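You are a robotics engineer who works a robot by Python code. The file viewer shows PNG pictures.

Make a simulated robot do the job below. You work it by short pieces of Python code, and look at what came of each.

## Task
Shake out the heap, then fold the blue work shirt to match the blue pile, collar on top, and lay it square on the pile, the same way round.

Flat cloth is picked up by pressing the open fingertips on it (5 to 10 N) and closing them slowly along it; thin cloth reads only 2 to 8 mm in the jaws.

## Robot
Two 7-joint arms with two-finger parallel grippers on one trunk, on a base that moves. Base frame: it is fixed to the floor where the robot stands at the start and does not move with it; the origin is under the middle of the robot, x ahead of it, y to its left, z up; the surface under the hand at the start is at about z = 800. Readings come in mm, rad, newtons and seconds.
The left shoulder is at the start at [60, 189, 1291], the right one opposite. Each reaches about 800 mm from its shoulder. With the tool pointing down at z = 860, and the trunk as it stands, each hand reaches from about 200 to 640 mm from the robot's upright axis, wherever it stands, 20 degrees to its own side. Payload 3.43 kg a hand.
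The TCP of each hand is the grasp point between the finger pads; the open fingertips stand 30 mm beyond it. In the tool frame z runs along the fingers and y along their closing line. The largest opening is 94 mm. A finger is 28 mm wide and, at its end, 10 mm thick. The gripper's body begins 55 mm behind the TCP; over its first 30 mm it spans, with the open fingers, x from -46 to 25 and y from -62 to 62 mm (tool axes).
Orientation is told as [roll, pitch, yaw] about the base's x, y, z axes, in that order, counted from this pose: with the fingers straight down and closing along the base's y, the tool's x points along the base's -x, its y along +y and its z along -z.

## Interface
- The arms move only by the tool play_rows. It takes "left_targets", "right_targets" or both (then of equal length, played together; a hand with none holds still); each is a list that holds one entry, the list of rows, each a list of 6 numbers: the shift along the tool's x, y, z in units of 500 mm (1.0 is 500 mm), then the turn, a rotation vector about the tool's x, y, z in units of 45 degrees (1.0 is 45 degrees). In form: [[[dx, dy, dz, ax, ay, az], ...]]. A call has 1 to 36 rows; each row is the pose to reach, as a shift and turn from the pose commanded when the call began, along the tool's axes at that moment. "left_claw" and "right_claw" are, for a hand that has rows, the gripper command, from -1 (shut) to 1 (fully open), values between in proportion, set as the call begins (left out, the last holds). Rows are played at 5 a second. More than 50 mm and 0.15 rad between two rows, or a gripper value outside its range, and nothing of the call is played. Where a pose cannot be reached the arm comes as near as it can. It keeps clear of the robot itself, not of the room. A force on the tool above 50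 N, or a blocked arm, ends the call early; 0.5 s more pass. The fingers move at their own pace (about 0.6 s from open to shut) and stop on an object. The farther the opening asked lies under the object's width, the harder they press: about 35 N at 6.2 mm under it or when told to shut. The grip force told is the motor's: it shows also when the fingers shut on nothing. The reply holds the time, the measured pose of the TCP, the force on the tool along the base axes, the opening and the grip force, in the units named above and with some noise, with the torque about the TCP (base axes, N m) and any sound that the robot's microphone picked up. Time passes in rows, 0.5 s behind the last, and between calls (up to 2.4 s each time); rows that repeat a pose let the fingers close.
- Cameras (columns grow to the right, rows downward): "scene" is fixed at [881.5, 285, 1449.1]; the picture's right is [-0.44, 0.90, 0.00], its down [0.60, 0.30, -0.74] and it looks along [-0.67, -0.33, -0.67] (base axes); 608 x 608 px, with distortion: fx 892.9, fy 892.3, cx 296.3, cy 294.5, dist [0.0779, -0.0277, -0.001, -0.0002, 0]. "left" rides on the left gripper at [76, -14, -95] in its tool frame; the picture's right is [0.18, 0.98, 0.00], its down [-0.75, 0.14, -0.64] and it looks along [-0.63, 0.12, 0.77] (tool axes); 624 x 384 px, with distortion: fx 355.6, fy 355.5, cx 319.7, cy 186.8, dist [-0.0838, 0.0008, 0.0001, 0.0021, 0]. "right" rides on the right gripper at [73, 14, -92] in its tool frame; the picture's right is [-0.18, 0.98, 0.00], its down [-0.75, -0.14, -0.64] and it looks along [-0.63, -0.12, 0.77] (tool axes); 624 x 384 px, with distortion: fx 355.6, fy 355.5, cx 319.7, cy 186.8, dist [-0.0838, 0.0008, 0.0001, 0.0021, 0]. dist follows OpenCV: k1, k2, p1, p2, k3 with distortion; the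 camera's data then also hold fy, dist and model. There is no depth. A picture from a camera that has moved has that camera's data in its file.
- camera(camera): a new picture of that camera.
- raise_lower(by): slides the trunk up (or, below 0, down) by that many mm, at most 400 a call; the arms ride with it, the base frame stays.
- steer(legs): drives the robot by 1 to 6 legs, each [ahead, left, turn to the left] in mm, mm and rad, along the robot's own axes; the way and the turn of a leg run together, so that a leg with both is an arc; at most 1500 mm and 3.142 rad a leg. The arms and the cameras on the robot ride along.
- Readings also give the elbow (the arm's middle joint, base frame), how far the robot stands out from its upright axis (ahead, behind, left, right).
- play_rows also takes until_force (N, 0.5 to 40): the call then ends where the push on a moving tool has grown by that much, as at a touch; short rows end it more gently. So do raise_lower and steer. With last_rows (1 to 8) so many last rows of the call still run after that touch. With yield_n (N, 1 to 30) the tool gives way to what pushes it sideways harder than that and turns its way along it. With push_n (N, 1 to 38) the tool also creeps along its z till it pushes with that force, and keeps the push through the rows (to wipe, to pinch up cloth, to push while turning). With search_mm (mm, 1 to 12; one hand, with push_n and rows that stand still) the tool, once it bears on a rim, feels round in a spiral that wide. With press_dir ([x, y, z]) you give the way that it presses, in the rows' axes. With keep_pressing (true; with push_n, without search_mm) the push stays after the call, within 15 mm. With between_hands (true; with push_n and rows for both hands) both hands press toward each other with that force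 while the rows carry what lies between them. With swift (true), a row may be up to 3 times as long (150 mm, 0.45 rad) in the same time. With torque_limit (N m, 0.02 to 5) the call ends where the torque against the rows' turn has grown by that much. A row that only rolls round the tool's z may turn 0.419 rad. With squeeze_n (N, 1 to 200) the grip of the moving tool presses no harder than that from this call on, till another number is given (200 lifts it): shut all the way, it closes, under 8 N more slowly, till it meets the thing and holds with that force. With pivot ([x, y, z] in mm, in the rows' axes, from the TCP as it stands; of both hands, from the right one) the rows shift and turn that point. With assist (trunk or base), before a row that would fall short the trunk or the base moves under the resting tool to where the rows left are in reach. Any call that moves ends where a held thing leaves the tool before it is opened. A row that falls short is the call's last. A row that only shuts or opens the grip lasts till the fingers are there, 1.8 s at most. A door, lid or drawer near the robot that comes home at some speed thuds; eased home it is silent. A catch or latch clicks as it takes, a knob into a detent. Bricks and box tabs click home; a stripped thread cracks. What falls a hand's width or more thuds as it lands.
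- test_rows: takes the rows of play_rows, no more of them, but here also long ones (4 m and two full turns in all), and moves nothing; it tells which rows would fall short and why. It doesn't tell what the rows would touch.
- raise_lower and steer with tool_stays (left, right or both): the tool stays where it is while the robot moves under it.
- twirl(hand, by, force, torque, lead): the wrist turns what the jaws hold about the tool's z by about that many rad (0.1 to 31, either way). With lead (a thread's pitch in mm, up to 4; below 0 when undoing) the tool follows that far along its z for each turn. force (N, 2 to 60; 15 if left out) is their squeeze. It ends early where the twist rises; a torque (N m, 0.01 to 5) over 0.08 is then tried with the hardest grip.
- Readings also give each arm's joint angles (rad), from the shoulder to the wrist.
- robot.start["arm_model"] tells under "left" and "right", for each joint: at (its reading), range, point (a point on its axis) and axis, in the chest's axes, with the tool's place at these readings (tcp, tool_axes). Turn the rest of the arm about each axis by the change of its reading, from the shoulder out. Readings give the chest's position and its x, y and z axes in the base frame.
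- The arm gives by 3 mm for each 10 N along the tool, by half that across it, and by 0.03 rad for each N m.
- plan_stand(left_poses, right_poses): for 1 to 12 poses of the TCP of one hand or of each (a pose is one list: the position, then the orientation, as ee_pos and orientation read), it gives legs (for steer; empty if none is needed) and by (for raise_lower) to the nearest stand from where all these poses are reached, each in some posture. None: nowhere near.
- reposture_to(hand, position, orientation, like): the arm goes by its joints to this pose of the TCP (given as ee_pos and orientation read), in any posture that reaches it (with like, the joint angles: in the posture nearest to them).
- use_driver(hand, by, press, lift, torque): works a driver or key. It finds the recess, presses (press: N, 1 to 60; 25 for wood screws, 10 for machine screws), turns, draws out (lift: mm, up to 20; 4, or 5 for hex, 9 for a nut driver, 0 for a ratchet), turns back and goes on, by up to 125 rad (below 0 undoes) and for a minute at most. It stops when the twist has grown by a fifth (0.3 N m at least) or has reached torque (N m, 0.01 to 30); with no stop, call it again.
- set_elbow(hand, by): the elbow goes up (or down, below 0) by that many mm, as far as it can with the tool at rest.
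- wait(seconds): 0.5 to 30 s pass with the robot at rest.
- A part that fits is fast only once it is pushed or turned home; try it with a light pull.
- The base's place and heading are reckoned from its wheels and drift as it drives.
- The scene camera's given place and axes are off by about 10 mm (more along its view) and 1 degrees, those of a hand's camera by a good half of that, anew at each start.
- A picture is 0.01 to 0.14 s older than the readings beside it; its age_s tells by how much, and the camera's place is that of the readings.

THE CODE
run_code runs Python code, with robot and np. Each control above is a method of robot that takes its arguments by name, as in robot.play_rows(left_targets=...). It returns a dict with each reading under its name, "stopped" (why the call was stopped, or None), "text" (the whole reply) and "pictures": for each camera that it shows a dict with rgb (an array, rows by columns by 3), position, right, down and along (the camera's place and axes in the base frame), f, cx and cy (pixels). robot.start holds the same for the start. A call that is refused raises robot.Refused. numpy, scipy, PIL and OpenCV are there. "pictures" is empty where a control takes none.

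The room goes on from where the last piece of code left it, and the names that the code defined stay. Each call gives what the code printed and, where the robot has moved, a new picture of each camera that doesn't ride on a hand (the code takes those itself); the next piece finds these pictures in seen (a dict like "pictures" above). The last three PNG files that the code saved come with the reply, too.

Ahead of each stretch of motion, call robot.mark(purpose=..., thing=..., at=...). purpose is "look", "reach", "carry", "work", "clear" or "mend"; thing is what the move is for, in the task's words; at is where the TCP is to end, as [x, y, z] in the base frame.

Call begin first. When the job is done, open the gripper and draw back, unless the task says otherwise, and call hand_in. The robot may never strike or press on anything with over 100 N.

Request:
begin()

```text
The code runs in /workdir/runs/start0.
t: 0.0
left_ee_pos: [426.0, 194.2, 1079.8]
left_orientation: [0.0, 0.011, 0.002]
left_wrist_force: [0.0, 0.0, 0.0]
left_torque: [0.0, 0.0, 0.0]
left_finger_gap: 93.8
left_grip_force: 0.1
left_joint angles: [0.014, 0.482, 0.353, 1.845, -0.002, 0.471, -0.01]
left_elbow: [274.9, 192.1, 1513.1]
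right_ee_pos: [336.8, -88.1, 1085.9]
right_orientation: [-0.004, 0.007, 0.004]
right_wrist_force: [0.0, 0.0, 0.0]
right_torque: [0.0, 0.0, 0.0]
right_finger_gap: 93.8
right_grip_force: 0.0
right_joint angles: [-0.351, 0.36, 0.325, 2.166, -0.002, 0.298, 0.349]
right_elbow: [231.9, -126.1, 1541.0]
trunk travel left (down, up): [-863.0, 127.0]
robot x, y, heading: [1.7, -2.1, -0.005]
stands out: [480.0, 230.0, 260.0, 270.0]
chest position: [2.1, 0.5, 1290.6]
chest axes: [[1.0, 0.0, -0.0015], [0.0, 1.0, -0.0003], [0.0015, 0.0003, 1.0]]
at 0 s; pictures: scene
```

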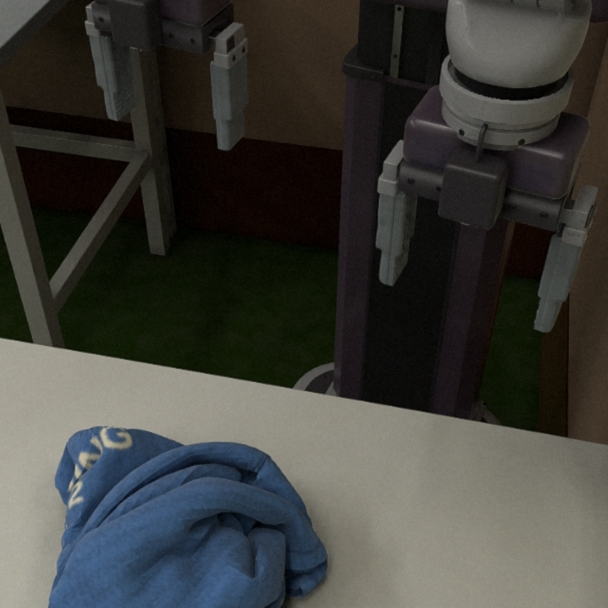

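```python
from PIL import Image
import cv2, json
print(robot.start.keys())
for k,v in robot.start.items():
    if k not in('pictures','text'): print(k,v)
pl=robot.camera(camera='left'); pr=robot.camera(camera='right')
print(pl.keys())
L=pl['pictures']['left'];R=pr['pictures']['right']
print({k:v for k,v in L.items() if k!='rgb'})
Image.fromarray(L['rgb']).save('l.png');Image.fromarray(R['rgb']).save('r.png')
```

```text
dict_keys(['stopped', 'text', 't', 'left_ee_pos', 'left_orientation', 'left_wrist_force', 'left_torque', 'left_finger_gap', 'left_grip_force', 'left_joint angles', 'left_elbow', 'right_ee_pos', 'right_orientation', 'right_wrist_force', 'right_torque', 'right_finger_gap', 'right_grip_force', 'right_joint angles', 'right_elbow', 'trunk travel left (down, up)', 'robot x, y, heading', 'stands out', 'chest position', 'chest axes', 'pictures', 'arm_model'])
stopped None
t 0.0
left_ee_pos [426.0, 194.2, 1079.8]
left_orientation [0.0, 0.011, 0.002]
left_wrist_force [0.0, 0.0, 0.0]
left_torque [0.0, 0.0, 0.0]
left_finger_gap 93.8
left_grip_force 0.1
left_joint angles [0.014, 0.482, 0.353, 1.845, -0.002, 0.471, -0.01]
left_elbow [274.9, 192.1, 1513.1]
right_ee_pos [336.8, -88.1, 1085.9]
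right_orientation [-0.004, 0.007, 0.004]
right_wrist_force [0.0, 0.0, 0.0]
right_torque [0.0, 0.0, 0.0]
right_finger_gap 93.8
right_grip_force 0.0
right_joint angles [-0.351, 0.36, 0.325, 2.166, -0.002, 0.298, 0.349]
right_elbow [231.9, -126.1, 1541.0]
trunk travel left (down, up) [-863.0, 127.0]
robot x, y, heading [1.7, -2.1, -0.005]
stands out [480.0, 230.0, 260.0, 270.0]
chest position [2.1, 0.5, 1290.6]
chest axes [[1.0, 0.0, -0.0015], [0.0, 1.0, -0.0003], [0.0015, 0.0003, 1.0]]
arm_model {'left': {'at': [0.01361, 0.48258, 0.35168, 1.84516, -0.00209, 0.47054, -0.00995], 'range': [[-2.25147, 2.25147], [-0.31416, 2.70526], [-0.45379, 1.65806], [0.03491, 2.56563], [-2.86234, 2.86234], [-2.00713, 0.95993], [-3.00197, 3.00197]], 'point': [[58.2, 188.4, -99.4], [58.0, 188.4, 0.6], [131.4, 189.4, 141.3], [272.2, 191.2, 222.5], [341.9, 192.2, 160.6], [424.2, 193.4, -3.9], [423.7, 193.5, -73.9]], 'axis': [[-0.0015, -0.0003, 1.0], [-0.0136, 0.9999, 0.0003], [-0.0136, 0.9999, 0.0003], [-0.0136, 0.9999, 0.0003], [-0.4472, -0.0063, 0.8944], [-0.0117, 0.9999, 0.0012], [0.0068, -0.0011, 1.0]], 'slides': [False, False, False, False, False, False, False], 'tcp': [422.8, 193.6, -208.9], 'tool_axes': [[-1.0, -0.0017, 0.0068], [-0.0017, 1.0, 0.0012], [-0.0068, 0.0011, -1.0]]}, 'right': {'at': [-0.35046, 0.35989, 0.32393, 2.1656, -0.00192, 0.2988, 0.34872], 'range': [[-2.25147, 2.25147], [-0.31416, 2.70526], [-0.45379, 1.65806], [0.03491, 2.56563], [-2.86234, 2.86234], [-2.00713, 0.95993], [-3.00197, 3.00197]], 'point': [[58.2, -189.2, -99.6], [58.0, -189.3, 0.4], [110.3, -170.1, 149.1], [229.6, -126.5, 250.5], [284.3, -106.5, 177.7], [334.3, -88.3, 1.6], [334.0, -88.4, -68.4]], 'axis': [[0.0015, 0.0003, -1.0], [-0.3433, 0.9392, -0.0002], [-0.3433, 0.9392, -0.0002], [-0.3433, 0.9392, -0.0002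], [0.272, 0.0992, -0.9572], [-0.345, 0.9386, -0.0008], [-0.0046, -0.0025, -1.0]], 'slides': [False, False, False, False, False, False, False], 'tcp': [333.4, -88.8, -203.4], 'tool_axes': [[-1.0, -0.0036, 0.0046], [-0.0036, 1.0, -0.0025], [-0.0046, -0.0025, -1.0]]}}
dict_keys(['stopped', 'text', 'taken', 'pictures'])
{'position': array([ 350.8,  180.1, 1176.4]), 'right': array([-0.1872,  0.9823,  0.0046]), 'down': array([0.7603, 0.1419, 0.634 ]), 'along': array([ 0.6221,  0.1222, -0.7734]), 'f': 355.6, 'cx': 319.7, 'cy': 186.8, 'fy': 355.5, 'dist': array([-0.0838,  0.0008,  0.0001,  0.0021,  0.    ]), 'model': 'radial', 'age_s': 0.026}
at 0 s; pictures: l.png, r.png
```

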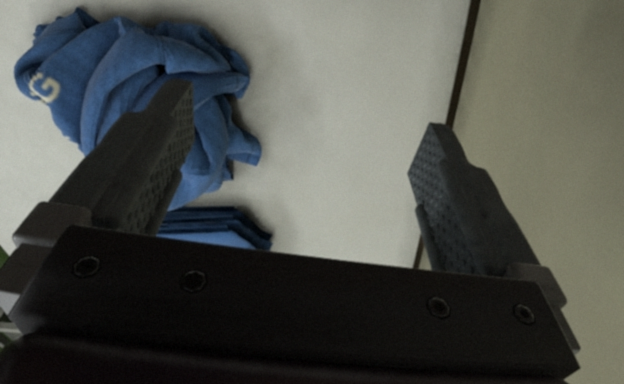

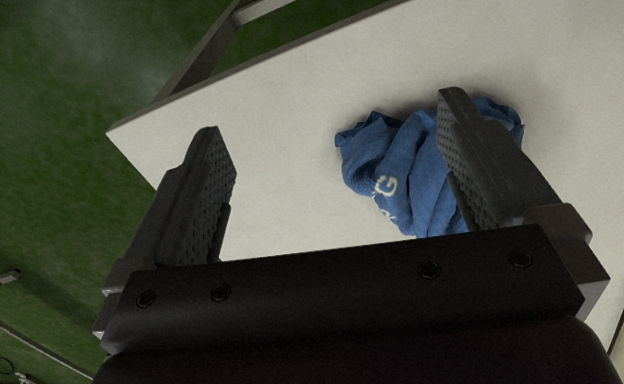

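```python
S0=robot.camera(camera='scene')['pictures']['scene']
def K(c): return np.array([[c['f'],0,c['cx']],[0,c.get('fy',c['f']),c['cy']],[0,0,1.]])
def Rm(c): return np.array([c['right'],c['down'],c['along']],float)
def proj(c,P):
    P=np.asarray(P,float).reshape(-1,3)
    q=(P-np.asarray(c['position']))@Rm(c).T
    z=q[:,2]; x=q[:,0]/z; y=q[:,1]/z
    k1,k2,p1,p2,k3=c['dist']; r2=x*x+y*y
    d=1+k1*r2+k2*r2**2+k3*r2**3
    xd=x*d+2*p1*x*y+p2*(r2+2*x*x); yd=y*d+p1*(r2+2*y*y)+2*p2*x*y
    uv=np.c_[c['f']*xd+c['cx'],c.get('fy',c['f'])*yd+c['cy']]
    uv[(z<=1)|(r2>2.2)]=-1e4
    return uv
def ray(c,u,v):
    p=cv2.undistortPoints(np.array([[[u,v]]],float),K(c),np.array(c['dist'],float))[0,0]
    d=Rm(c).T@np.array([p[0],p[1],1]); return d/np.linalg.norm(d)
def hit(c,u,v,z=800):
    d=ray(c,u,v); p=np.asarray(c['position']); return p+d*(z-p[2])/d[2]
def tri(obs):
    A=np.zeros((3,3));b=np.zeros(3)
    for c,u,v in obs:
        d=ray(c,u,v);M=np.eye(3)-np.outer(d,d);A+=M;b+=M@np.asarray(c['position'])
    p=np.linalg.solve(A,b)
    return p,[float(np.linalg.norm(np.cross(p-c['position'],ray(c,u,v)))) for c,u,v in obs]
def ortho(c,z=800,xr=(150,1150),yr=(-700,700),s=1.5,grid=100,gain=1.0):
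    xs=np.arange(xr[1],xr[0],-s); ys=np.arange(yr[1],yr[0],-s)
    X,Y=np.meshgrid(xs,ys,indexing='ij')
    uv=proj(c,np.c_[X.ravel(),Y.ravel(),np.full(X.size,z)]).reshape(len(xs),len(ys),2).astype(np.float32)
    im=cv2.remap(c['rgb'],uv[...,0],uv[...,1],cv2.INTER_CUBIC)
    im=np.clip(im.astype(float)*gain,0,255).astype(np.uint8)
    if grid:
        ov=im.copy()
        for x in np.arange(np.ceil(xr[0]/grid)*grid,xr[1]+1,grid):
            r=int(round((xr[1]-x)/s)); cv2.line(ov,(0,r),(im.shape[1],r),(255,255,0),1); cv2.putText(im,str(int(x)),(2,r-2),0,0.4,(255,60,60),1); cv2.putText(ov,str(int(x)),(2,r-2),0,0.4,(255,60,60),1)
        for y in np.arange(np.ceil(yr[0]/grid)*grid,yr[1]+1,grid):
            r=int(round((yr[1]-y)/s)); cv2.line(ov,(r,0),(r,im.shape[0]),(255,255,0),1); cv2.putText(im,str(int(y)),(r+2,12),0,0.4,(255,60,60),1); cv2.putText(ov,str(int(y)),(r+2,12),0,0.4,(255,60,60),1)
        im=cv2.addWeighted(im,0.7,ov,0.3,0)
    return im
def save(im,n): Image.fromarray(im).save(n)
save(ortho(L,gain=1.3),'ol.png');save(ortho(R),'or.png');save(ortho(S0,gain=1.3),'os.png')
```

```text
at 0 s; pictures: ol.png, or.png, os.png
```

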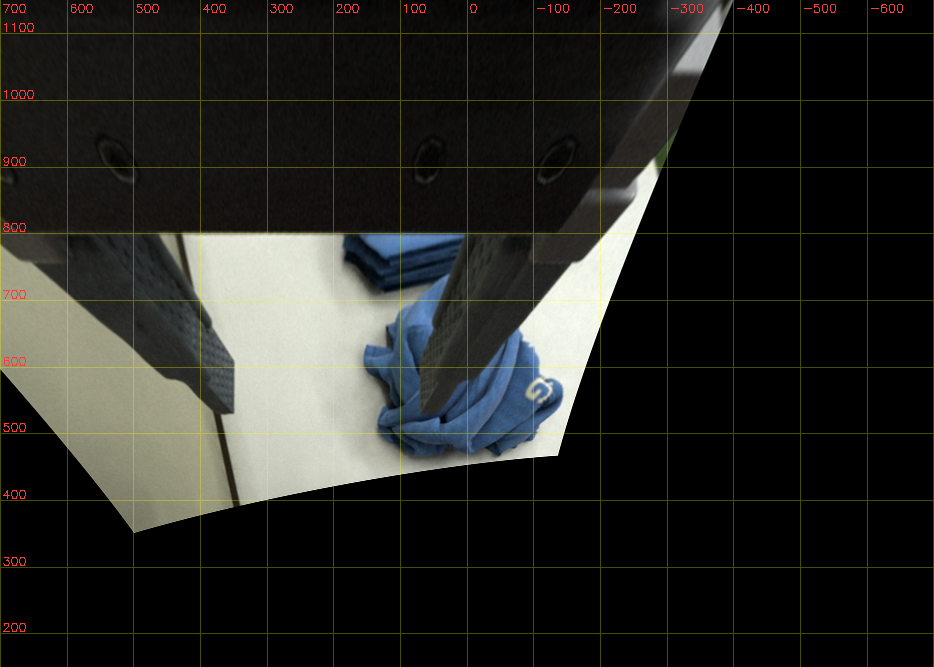

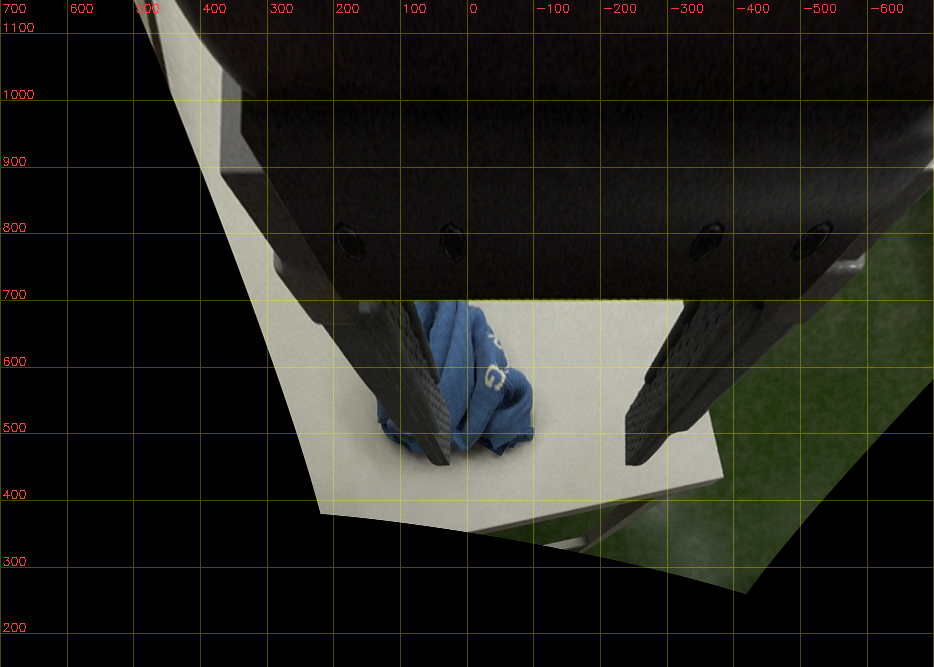

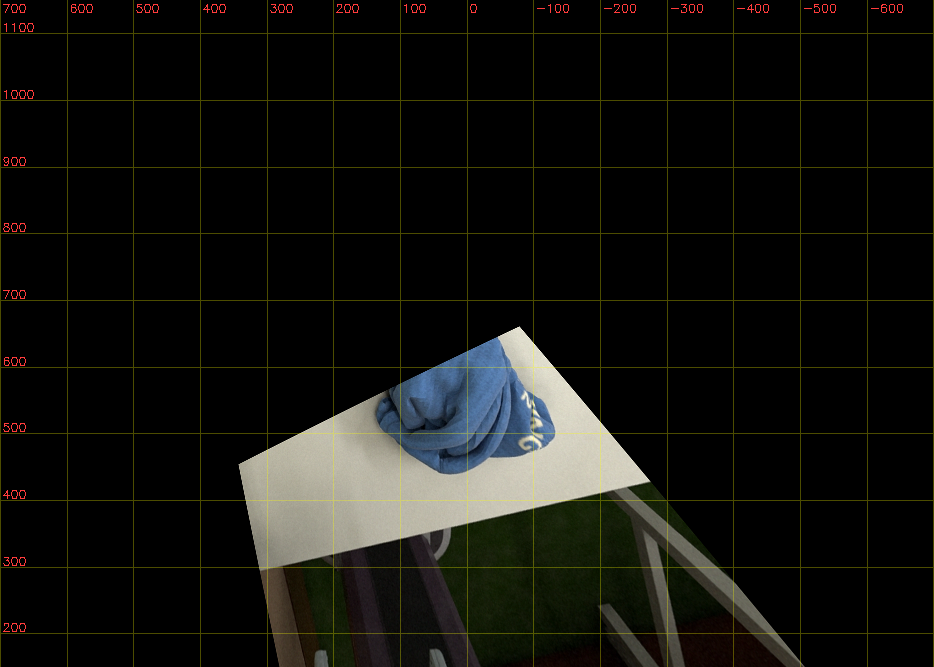

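```python
from scipy.spatial.transform import Rotation as Rot, Slerp
R0=np.diag([-1.,1,-1])
def ori2R(o): return Rot.from_euler('xyz',o).as_matrix()@R0
def R2ori(R): return Rot.from_matrix(R@R0.T).as_euler('xyz')
def E(roll=0,pitch=0,yaw=0): return ori2R(np.radians([roll,pitch,yaw]))
state={'last':robot.start}
cmd={h:(np.array(robot.start[h+'_ee_pos'],float),ori2R(robot.start[h+'_orientation'])) for h in('left','right')}
def meas(h,r=None):
    r=r or state['last']; return np.array(r[h+'_ee_pos'],float),ori2R(r[h+'_orientation'])
def sync(r,hs=('left','right')):
    state['last']=r
    for h in hs: cmd[h]=meas(h,r)
def torows(h,poses):
    p0,Rr=cmd[h]; rows=[]
    for p,R in poses:
        rows.append(list(map(float,np.r_[Rr.T@(np.asarray(p)-p0)/500, Rot.from_matrix(Rr.T@R).as_rotvec()/(np.pi/4)])))
    return rows
def show(r):
    print('t',r.get('t'),'stopped',r.get('stopped'))
    for h in('left','right'):
        print(' ',h,r[h+'_ee_pos'],np.round(np.degrees(r[h+'_orientation']),1),'F',r[h+'_wrist_force'],'gap',r[h+'_finger_gap'],'grip',r[h+'_grip_force'],'elb',r[h+'_elbow'])
def test(h,poses):
    r=robot.test_rows(**{h+'_targets':[torows(h,poses)]}); return r['text']
print(test('right',[([450,-50,1300],E(0,-5,10))]))
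print(test('right',[([450,-50,1400],E(0,-5,10))]))
print(test('right',[([450,-50,1500],E(0,-90,10))]))
print(test('right',[([450,-50,1600],E(0,-90,10))]))
print(test('left',[([450,150,1300],E(0,-5,10))]))
```

```text
right hand would fall short: row 1 (row 1: joint 6 at its end (1 is at the shoulder); short by 33.0 mm and 0.017 rad; the last pose is in reach with the trunk moved by 50.0 mm; with assist the robot looks for a place from which the rows are in reach)
right hand would fall short: row 1 (row 1: joint 6 at its end (1 is at the shoulder); short by 135.0 mm and 0.07 rad; no clear posture reaches the last pose from here; it does with the tool turned by [-0.262, -0.052, -0.017] rad about the base axes; with assist the robot looks for a place from which the rows are in reach)
every row is in reach
every row is in reach
left hand would fall short: row 1 (row 1: joint 6 at its end (1 is at the shoulder); short by 25.0 mm and 0.017 rad; the last pose is in reach with the trunk moved by 50.0 mm; with assist the robot looks for a place from which the rows are in reach)
at 0 s; pictures: scene
```

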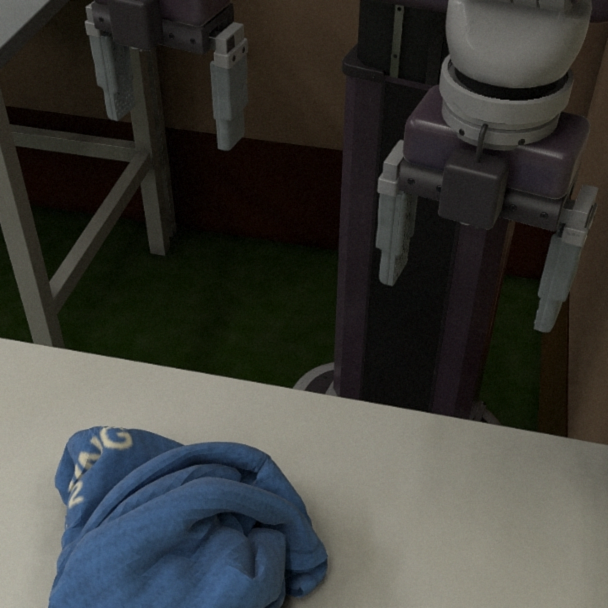

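```python
from scipy.interpolate import CubicSpline, PchipInterpolator
def path(h,wps,n=None,step=40,astep=0.12,ease=True,smooth=True):
    """wps: list of (p,R); returns fine-grained evaluator and needed length (in rows)"""
    P=[cmd[h][0]]+[np.array(w[0],float) for w in wps]; Rs=[cmd[h][1]]+[w[1] for w in wps]
    seg=[max(np.linalg.norm(P[i+1]-P[i])/step,Rot.from_matrix(Rs[i].T@Rs[i+1]).magnitude()/astep,1e-3) for i in range(len(P)-1)]
    return P,Rs,np.array(seg)
def plan(W,step=40,astep=0.12,ease=True,smooth=True,n=None):
    D={h:path(h,w,step=step,astep=astep) for h,w in W.items()}
    seg=np.max([d[2] for d in D.values()],axis=0); T=np.r_[0,np.cumsum(seg)]
    N=n or max(1,int(np.ceil(T[-1]+(1.5 if ease else 0))))
    while True:
        if ease and N>=4:
            v=np.ones(N); v[0]=v[-1]=0.45; v[1]=v[-2]=0.85
        else: v=np.ones(N)
        s=np.cumsum(v)/v.sum()*T[-1]; s=np.minimum(s,T[-1])
        out={};ok=True
        for h,(P,Rs,_) in D.items():
            pp=PchipInterpolator(T,np.array(P))(s) if (smooth and len(P)>2) else np.array([np.interp(s,T,np.array(P)[:,k]) for k in range(3)]).T
            rr=Slerp(T,Rot.from_matrix(Rs))(s).as_matrix()
            out[h]=list(zip(pp,rr))
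            al=np.vstack([P[0],pp]); ar=[Rs[0]]+list(rr)
            if np.linalg.norm(np.diff(al,axis=0),axis=1).max()>49 or max(Rot.from_matrix(ar[i].T@ar[i+1]).magnitude() for i in range(N))>0.145: ok=False
        if ok: return out
        N+=1
def play(PP,claws=None,chk=True,quiet=False,**kw):
    claws=claws or {}
    N=len(next(iter(PP.values()))); r=None
    for i in range(0,N,36):
        a={h+'_targets':[torows(h,p[i:i+36])] for h,p in PP.items()}
        if chk:
            t=robot.test_rows(**a)['text']
            if 'short' in t: print('NOT PLAYED:',t); return None
        if i==0: a.update({h+'_claw':c for h,c in claws.items()})
        r=robot.play_rows(**a,**kw); state['last']=r
        for h,p in PP.items():
            pe,Re=p[min(i+35,N-1)]
            if r['stopped'] or 'push_n' in kw or 'yield_n' in kw or np.linalg.norm(meas(h,r)[0]-pe)>6: cmd[h]=meas(h,r)
            else: cmd[h]=(np.array(pe),Re)
        if r['stopped']: break
    if not quiet: show(r)
    return r
def go(left=None,right=None,claws=None,step=40,astep=0.12,ease=True,smooth=True,n=None,**kw):
    W={h:w for h,w in(('left',left),('right',right)) if w}
    return play(plan(W,step,astep,ease,smooth,n),claws,**kw)
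def cam(n): return robot.camera(camera=n)['pictures'][n]
def up(im,k=2,g=1.0): return np.clip(cv2.resize(im,None,fx=k,fy=k,interpolation=cv2.INTER_CUBIC)*float(g),0,255).astype(np.uint8)
robot.mark(purpose='look',thing='blue pile',at=[470,-50,1260])
r=go(right=[([470,-50,1260],E(0,-8,12))])
print(r['text'])
R1=cam('right'); save(up(R1['rgb'][::-1,::-1].copy()),'r.png'); save(ortho(R1,xr=(400,1400)),'or.png')
```

```text
t 2.7 stopped None
  left [426.3, 194.2, 1079.9] [0.  0.6 0.1] F [-0.2, 0.1, -0.1] gap 93.8 grip 0.0 elb [274.9, 192.1, 1513.1]
  right [468.2, -50.1, 1260.2] [ 0.  -8.1 12. ] F [-0.1, 0.0, 0.2] gap 93.8 grip 0.0 elb [201.0, -139.0, 1573.1]
t: 2.7
left_ee_pos: [426.3, 194.2, 1079.9]
left_orientation: [0.0, 0.011, 0.002]
left_wrist_force: [-0.2, 0.1, -0.1]
left_torque: [0.0, -0.02, -0.01]
left_finger_gap: 93.8
left_grip_force: 0.0
left_joint angles: [0.014, 0.483, 0.351, 1.845, -0.002, 0.473, -0.01]
left_elbow: [274.9, 192.1, 1513.1]
right_ee_pos: [468.2, -50.1, 1260.2]
right_orientation: [0.0, -0.142, 0.209]
right_wrist_force: [-0.1, 0.0, 0.2]
right_torque: [-0.01, -0.01, 0.0]
right_finger_gap: 93.8
right_grip_force: 0.0
right_joint angles: [-0.337, 0.37, 0.021, 1.716, -0.023, 0.894, 0.14]
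right_elbow: [201.0, -139.0, 1573.1]
right joints allow a turn about the tool's z of: [2.793, -3.142]
trunk travel left (down, up): [-863.0, 127.0]
robot x, y, heading: [1.7, -2.1, -0.005]
stands out: [510.0, 230.0, 260.0, 270.0]
chest position: [2.3, 0.6, 1290.6]
chest axes: [[1.0, 0.0, -0.0017], [0.0, 1.0, -0.0004], [0.0017, 0.0004, 1.0]]
at 3 s; pictures: scene, r.png, or.png
```

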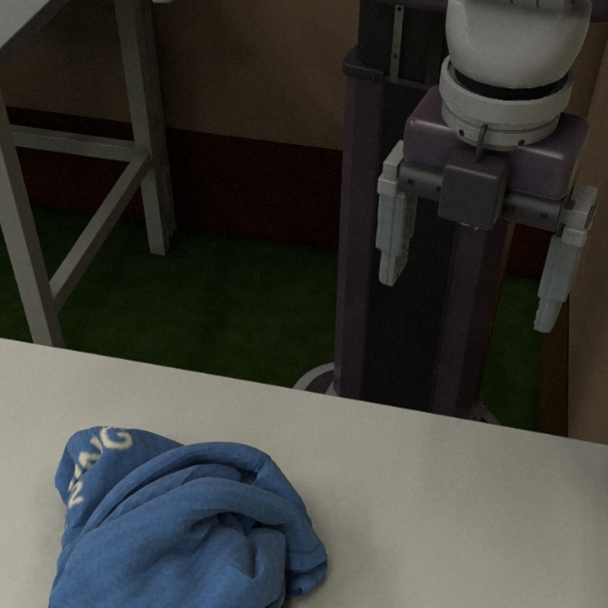

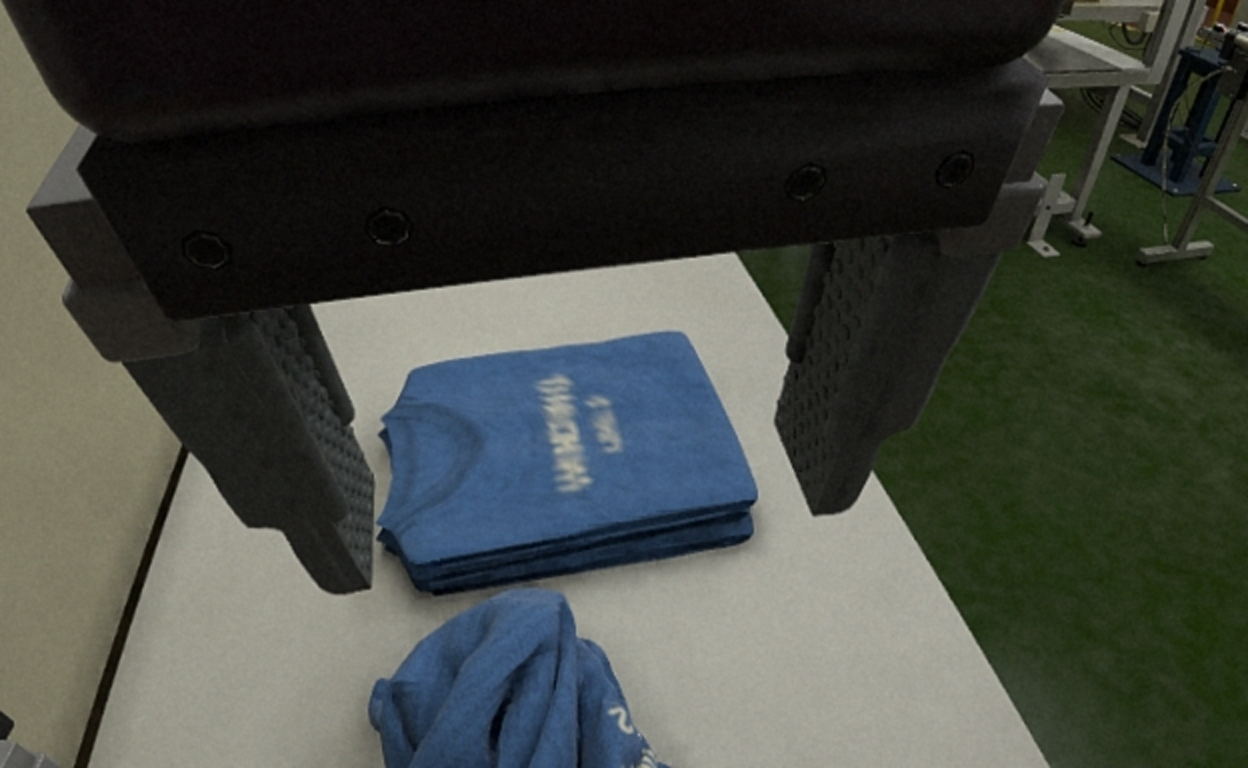

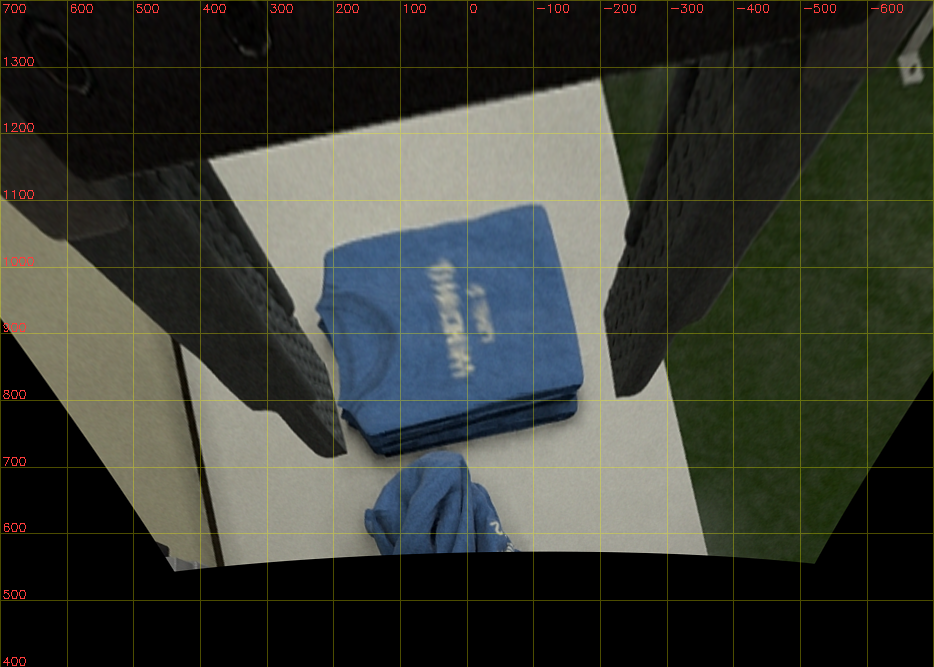

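```python
print(hit(S0,165,252,0), hit(S0,45,345,0), hit(S0,350,255,0),hit(S0,560,400,0))
robot.mark(purpose='look',thing='table beyond the blue pile',at=[520,-70,1340])
r=go(right=[([520,-70,1340],E(0,-30,0))])
R2=cam('right'); save(up(R2['rgb'][::-1,::-1].copy(),g=1.2),'r.png'); save(ortho(R2,xr=(500,2500),yr=(-1000,1000),s=2.2),'or.png')
```

```text
[-557.79719572 -794.33400307    0.        ] [-155.53717797 -858.00656311    0.        ] [-755.08091986 -365.67705871    0.        ] [-505.93767218  229.38501092    0.        ]
t 4.3 stopped None
  left [426.2, 194.1, 1079.9] [0.  0.6 0.1] F [0.2, 0.1, 0.1] gap 93.8 grip 0.0 elb [274.9, 192.1, 1513.1]
  right [518.9, -70.6, 1340.7] [  0.3 -29.7   0. ] F [-0.3, 0.1, 0.3] gap 93.8 grip 0.1 elb [165.0, -154.1, 1590.9]
at 4 s; pictures: scene, r.png, or.png
```

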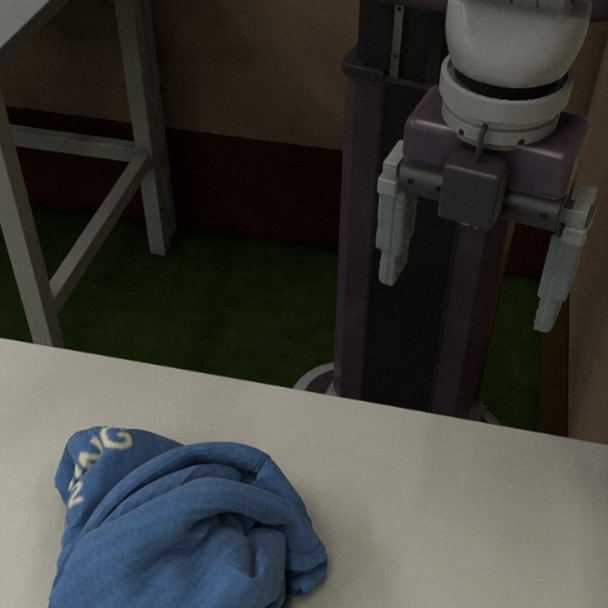

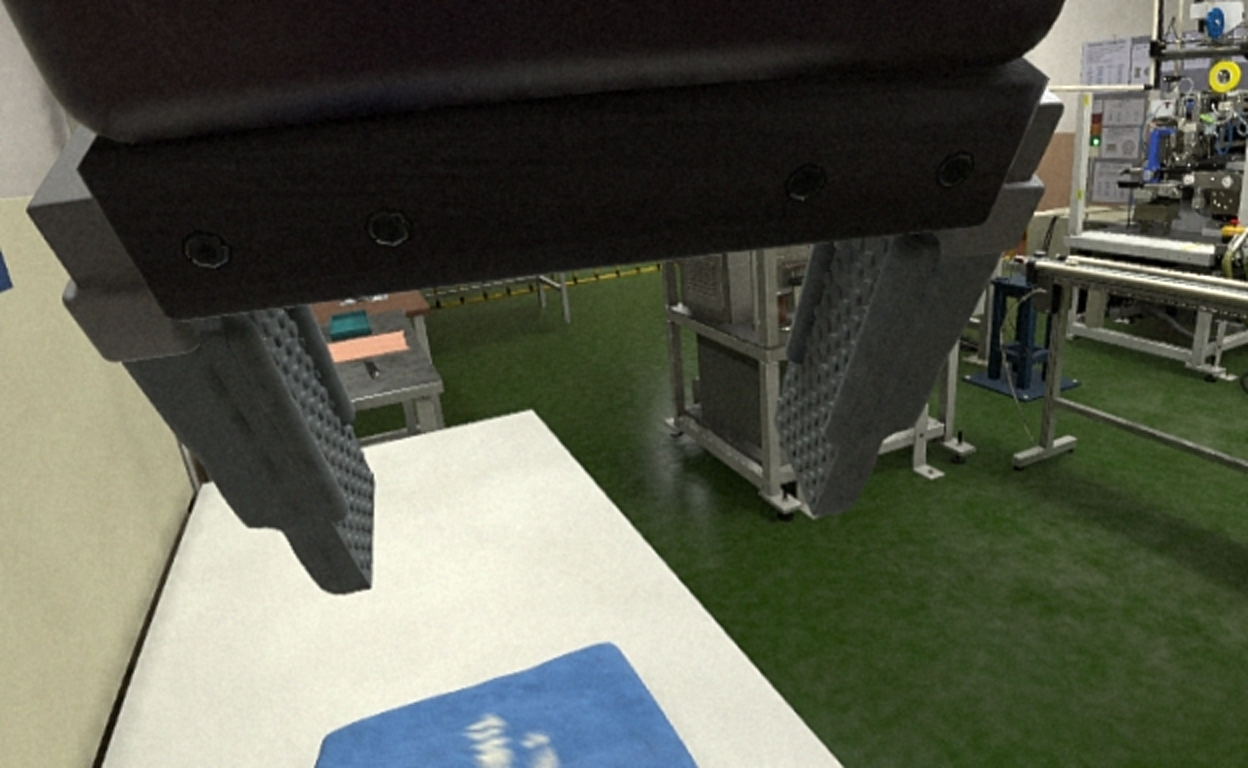

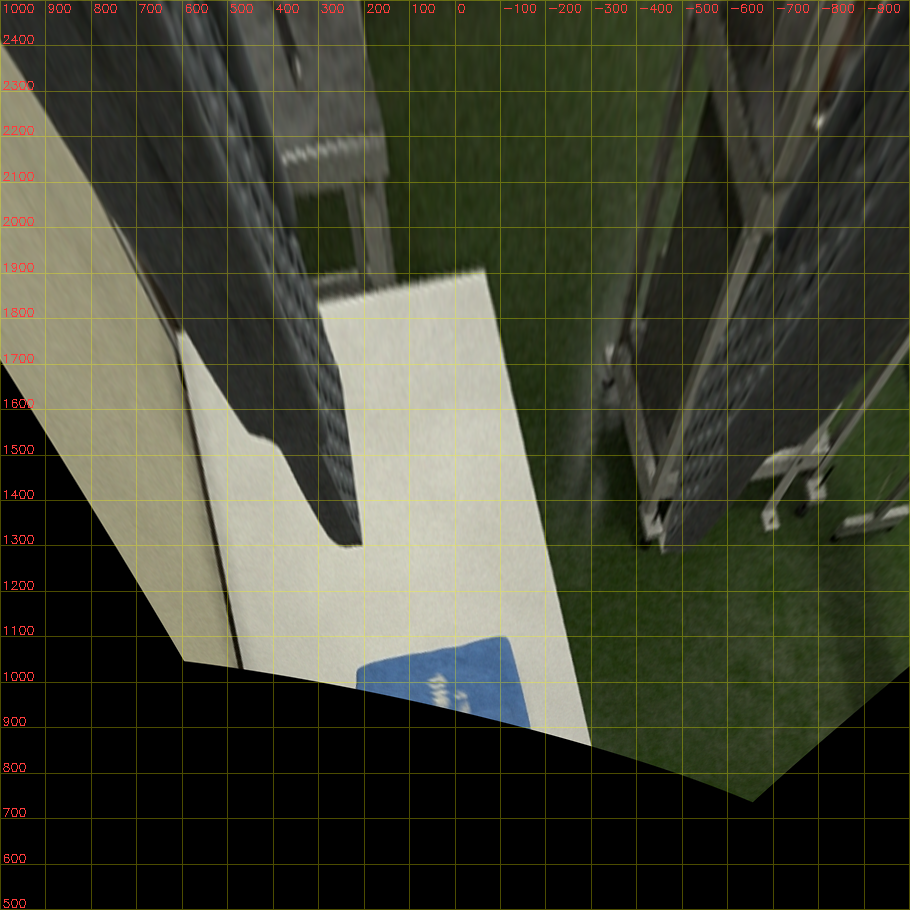

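```python
def crop(c,box,k=4,g=1.3,flip=False):
    x0,y0,x1,y1=box
    im=cv2.resize(c['rgb'][y0:y1,x0:x1],None,fx=k,fy=k,interpolation=cv2.INTER_CUBIC)
    im=np.clip(im*float(g),0,255).astype(np.uint8)
    return im
def avg(n,k=6):
    cs=[cam(n) for _ in range(k)]
    c=dict(cs[-1]); c['rgb']=np.mean([x['rgb'].astype(float) for x in cs],axis=0).round().astype(np.uint8); return c
La=avg('left'); Sa=avg('scene')
save(crop(La,(0,0,290,260),4,1.8),'a.png'); save(crop(Sa,(30,400,350,608),4,1.8),'b.png'); save(crop(R,(320,70,540,250),5,1.8),'c.png')
print(robot.camera(camera='left')['text'])
```

```text
taken
at 4 s; pictures: a.png, b.png, c.png
```

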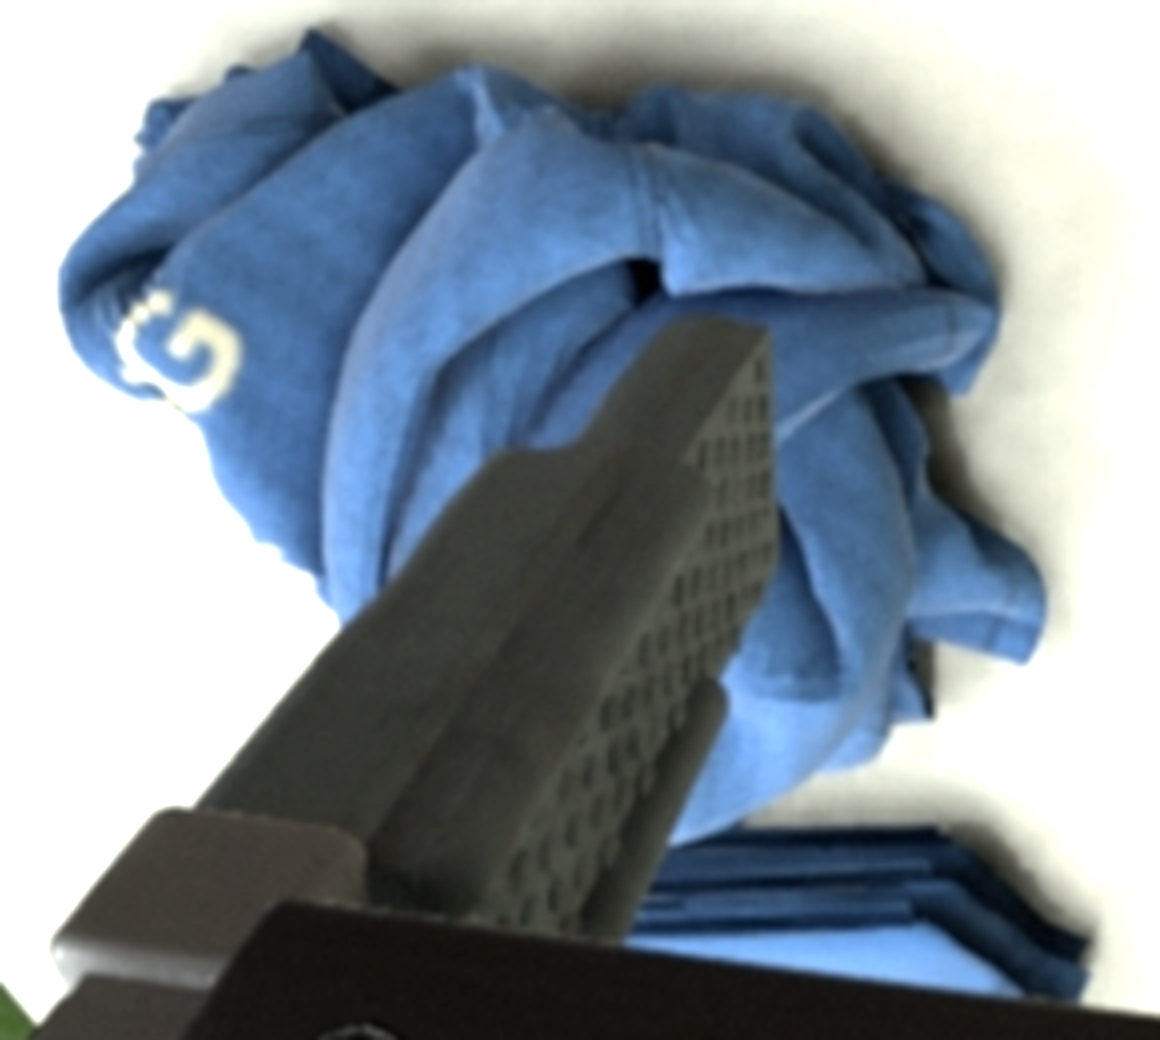

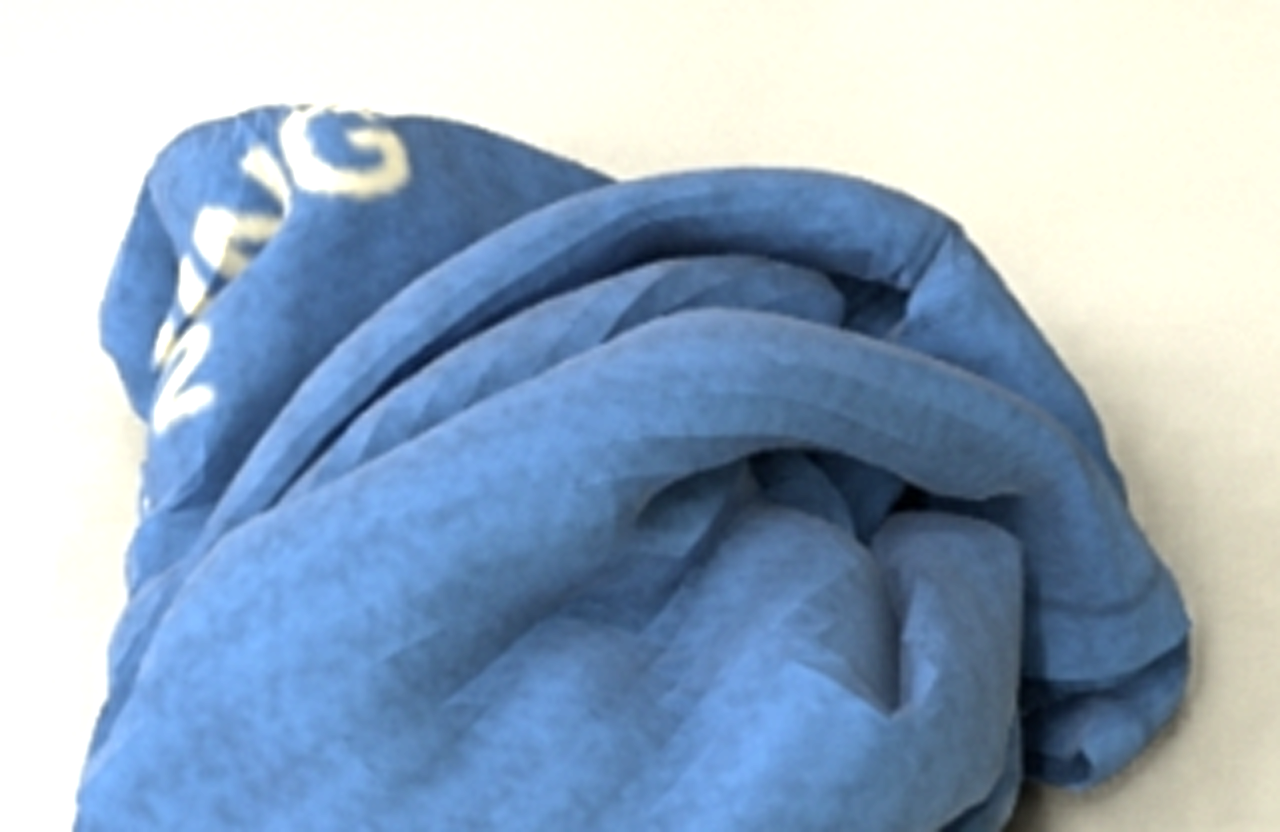

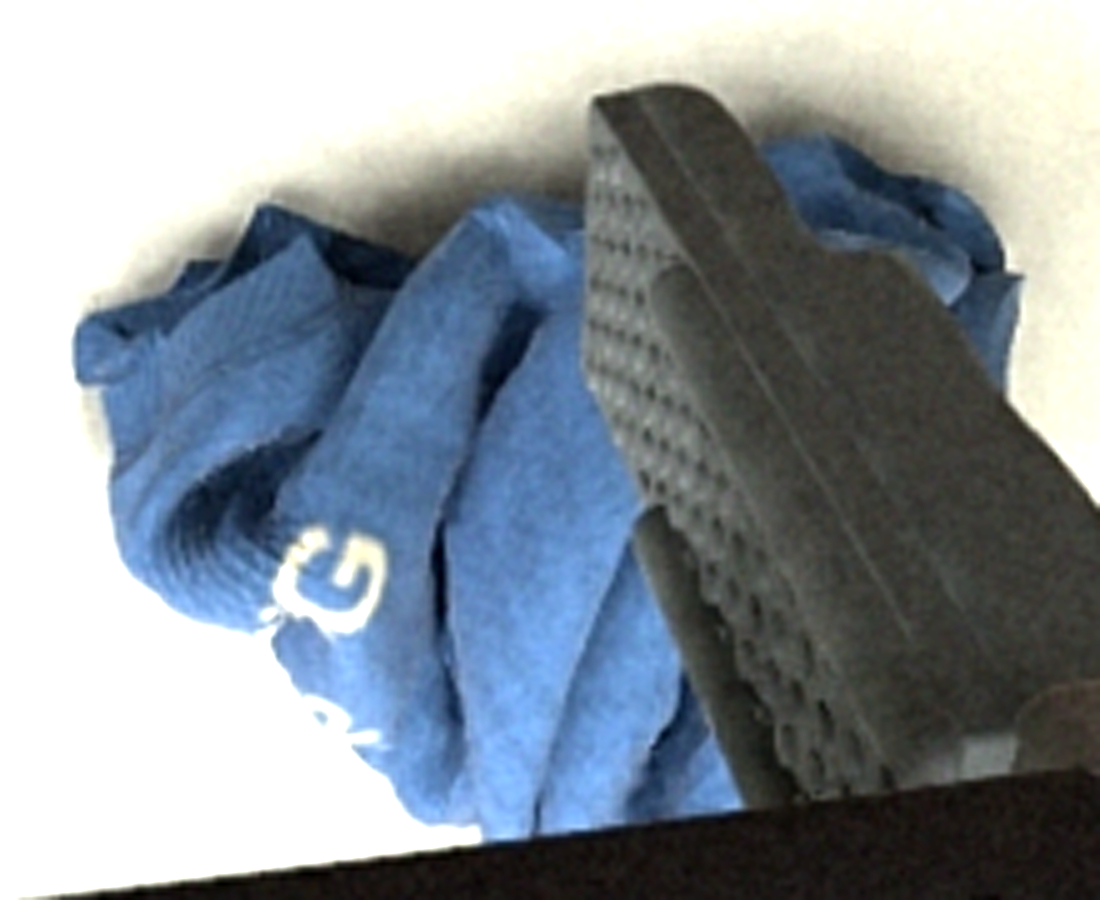

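```python
for n,o in dict(G=[(L,46,87.5),(S0,116,437.5),(R,387,186)],P1=[(L,117.5,17.5),(R,417,111)],collar=[(L,76,14),(R,381,118)],collar2=[(L,78,8),(R,373,111)],c3=[(L,38,26),(R,336,135)],seam=[(L,165,72.5),(S0,256,480)],seamtop=[(L,160,37),(S0,268,456)],hem=[(L,248,78),(S0,326,556)]).items():
    p,e=tri(o); print(n,p.round(),np.round(e,1))
AM=robot.start['arm_model']
def fk(h,q):
    m=AM[h]; T=np.eye(4); pts=[]
    for i in range(7):
        a=np.array(m['axis'][i]); a=a/np.linalg.norm(a); p=np.array(m['point'][i])
        pts.append((T@np.r_[p,1])[:3])
        Rj=Rot.from_rotvec(a*(q[i]-m['at'][i])).as_matrix(); Tj=np.eye(4); Tj[:3,:3]=Rj; Tj[:3,3]=p-Rj@p; T=T@Tj
    return (T@np.r_[m['tcp'],1])[:3], T[:3,:3]@np.array(m['tool_axes']).T, np.array(pts)
from scipy.optimize import least_squares
def ik(h,p,Rt,q0=None):
    m=AM[h]; lo,hi=np.array(m['range']).T; q0=np.clip(np.array(m['at']) if q0 is None else q0,lo+.03,hi-.03)
    def f(q):
        pp,RR,_=fk(h,q); return np.r_[pp-p,200*Rot.from_matrix(RR@Rt.T).as_rotvec(),0.05*(q-q0)]
    s=least_squares(f,q0,bounds=(lo+.02,hi-.02),max_nfev=60); return s.x,np.linalg.norm(s.fun[:6])
print(fk('right',state['last']['right_joint angles'])[0]+state['last']['chest position'],state['last']['right_ee_pos'])
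for cz in (1417,1290,1200,1120):
    for pit in (0,-15,-30,-45,-60):
        xs=[x for x in range(100,900,20) if ik('left',np.array([x,200,830-cz]),E(0,pit,0))[1]<2]
        print(cz,pit,(min(xs),max(xs)) if xs else None)
```

```text
G [526. -50. 871.] [2.1 3.2 3.7]
P1 [469.  -0. 812.] [1. 1.]
collar [470. -42. 815.] [0.7 0.7]
collar2 [469. -49. 798.] [0.5 0.5]
c3 [492. -97. 800.] [0.5 0.5]
seam [501.  61. 850.] [1.5 1.5]
seamtop [470.  55. 842.] [1.6 1.6]
hem [514. 132. 805.] [0.9 0.9]
[ 516.81503048  -70.83872208 1342.72872046] [518.9, -70.6, 1340.7]
1417 0 (100, 500)
1417 -15 (100, 560)
1417 -30 (100, 580)
1417 -45 (100, 600)
1417 -60 (100, 580)
1290 0 (100, 580)
1290 -15 (100, 640)
1290 -30 (100, 680)
1290 -45 (100, 700)
1290 -60 (140, 700)
1200 0 (100, 600)
1200 -15 (100, 680)
1200 -30 (100, 720)
1200 -45 (140, 740)
1200 -60 (200, 760)
1120 0 (100, 600)
1120 -15 (100, 680)
1120 -30 (100, 740)
1120 -45 (160, 780)
1120 -60 (220, 800)
at 4 s; pictures: none, as the robot has not moved
```

```python
robot.mark(purpose='reach',thing='shoulder of the blue work shirt',at=[445,-25,945])
r=go(right=[([445,-25,945],E(0,0,0))])
R3=avg('right'); save(up(R3['rgb'][::-1,::-1].copy(),g=1.4),'r.png'); save(crop(R3,(170,0,480,230),4,1.6),'a.png')
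```

```text
t 7.3 stopped None
  left [426.0, 194.4, 1079.9] [0.  0.6 0.1] F [0.1, 0.0, -0.4] gap 93.8 grip 0.0 elb [273.8, 192.0, 1513.0]
  right [443.6, -24.8, 945.7] [ 0.   0.  -0.3] F [0.1, 0.2, 0.1] gap 93.8 grip 0.0 elb [328.2, -74.2, 1395.0]
at 7 s; pictures: scene, r.png, a.png
```

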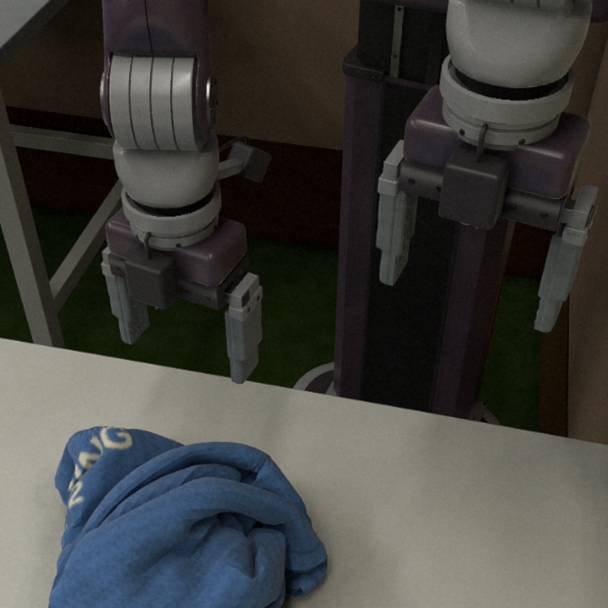

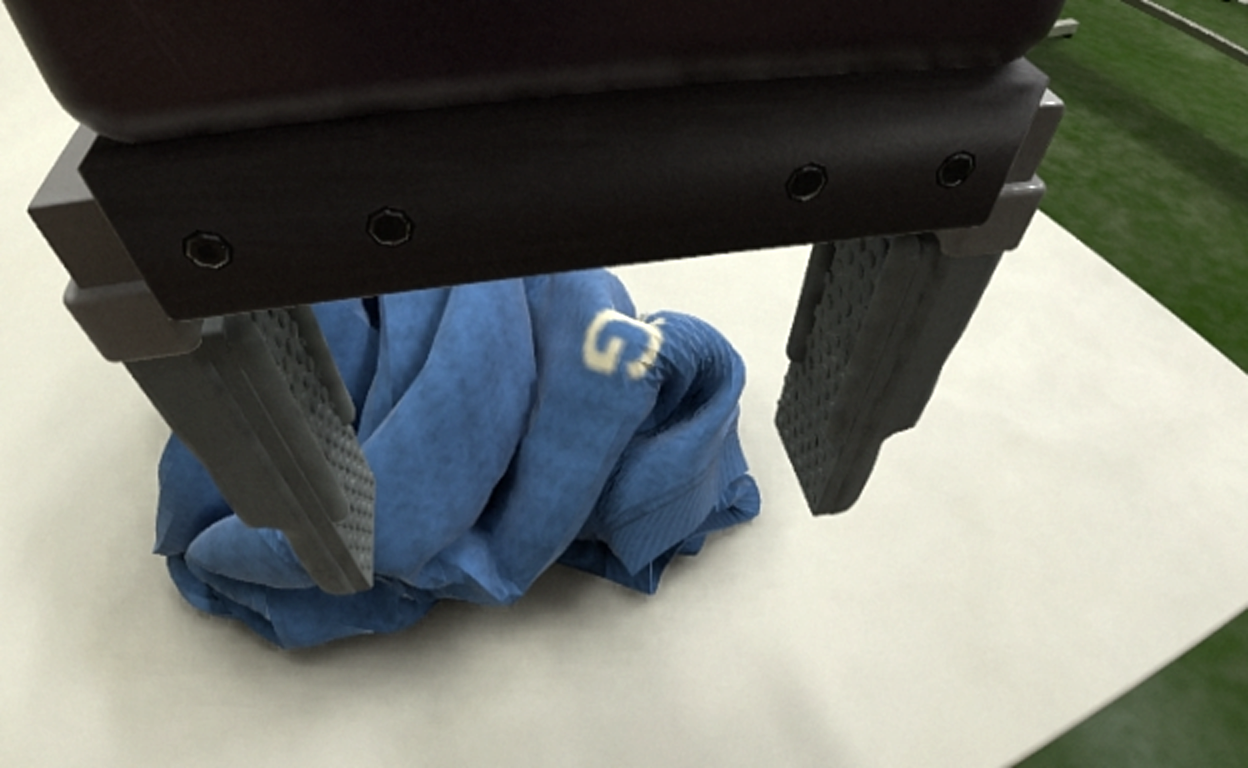

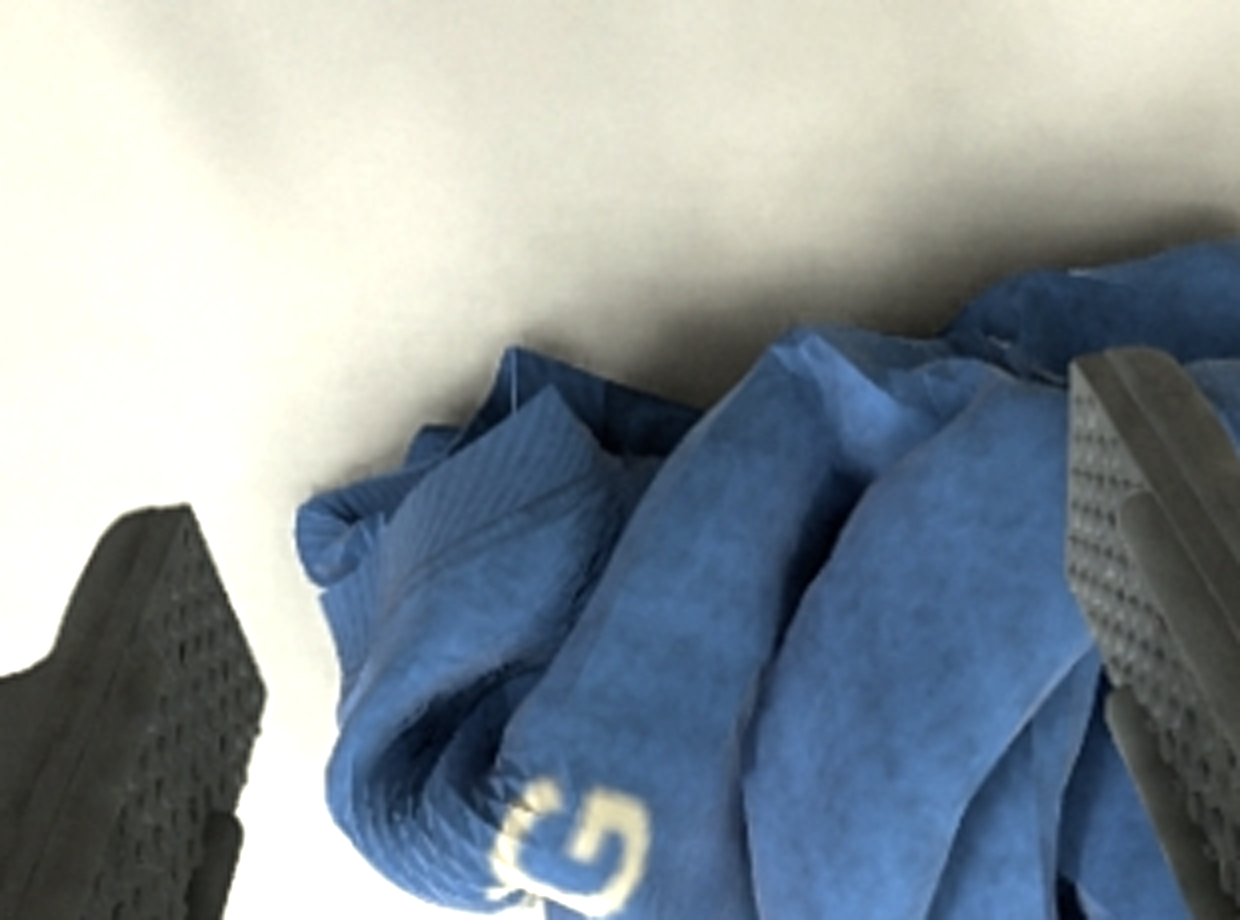

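```python
def mark_pts(c,box,k,pts,g=1.6):
    im=crop(c,box,k,g)
    for n,p in pts.items():
        u,v=proj(c,p)[0]; q=(int((u+.5-box[0])*k),int((v+.5-box[1])*k))
        if abs(q[0])<1e4: cv2.circle(im,q,5,(255,0,0),1); cv2.putText(im,n,(q[0]+6,q[1]),0,0.5,(255,255,0),1)
    return im
for n,o in dict(P1=[(L,117.5,17.5),(R,417,111),(R3,170+795/4,335/4)],collar=[(L,76,14),(R,381,118),(R3,170+553/4,387/4)],c2=[(L,78,8),(R,373,111),(R3,170+513/4,347/4)]).items():
    p,e=tri(o); print(n,p.round(),np.round(e,1))
pts=dict(st=[470,55,842],seam=[501,61,850],P1=[469,0,812],hem=[514,132,805])
save(mark_pts(R3,(330,20,600,200),4,pts,1.9),'a.png'); save(mark_pts(La,(90,0,270,120),6,pts,1.8),'b.png'); save(mark_pts(Sa,(170,420,350,580),6,pts,1.8),'c.png')
```

```text
P1 [469.   1. 815.] [2.  2.  3.2]
collar [470. -40. 816.] [1.8 2.  3.3]
c2 [469. -47. 799.] [1.7 1.8 3.2]
at 7 s; pictures: a.png, b.png, c.png
```

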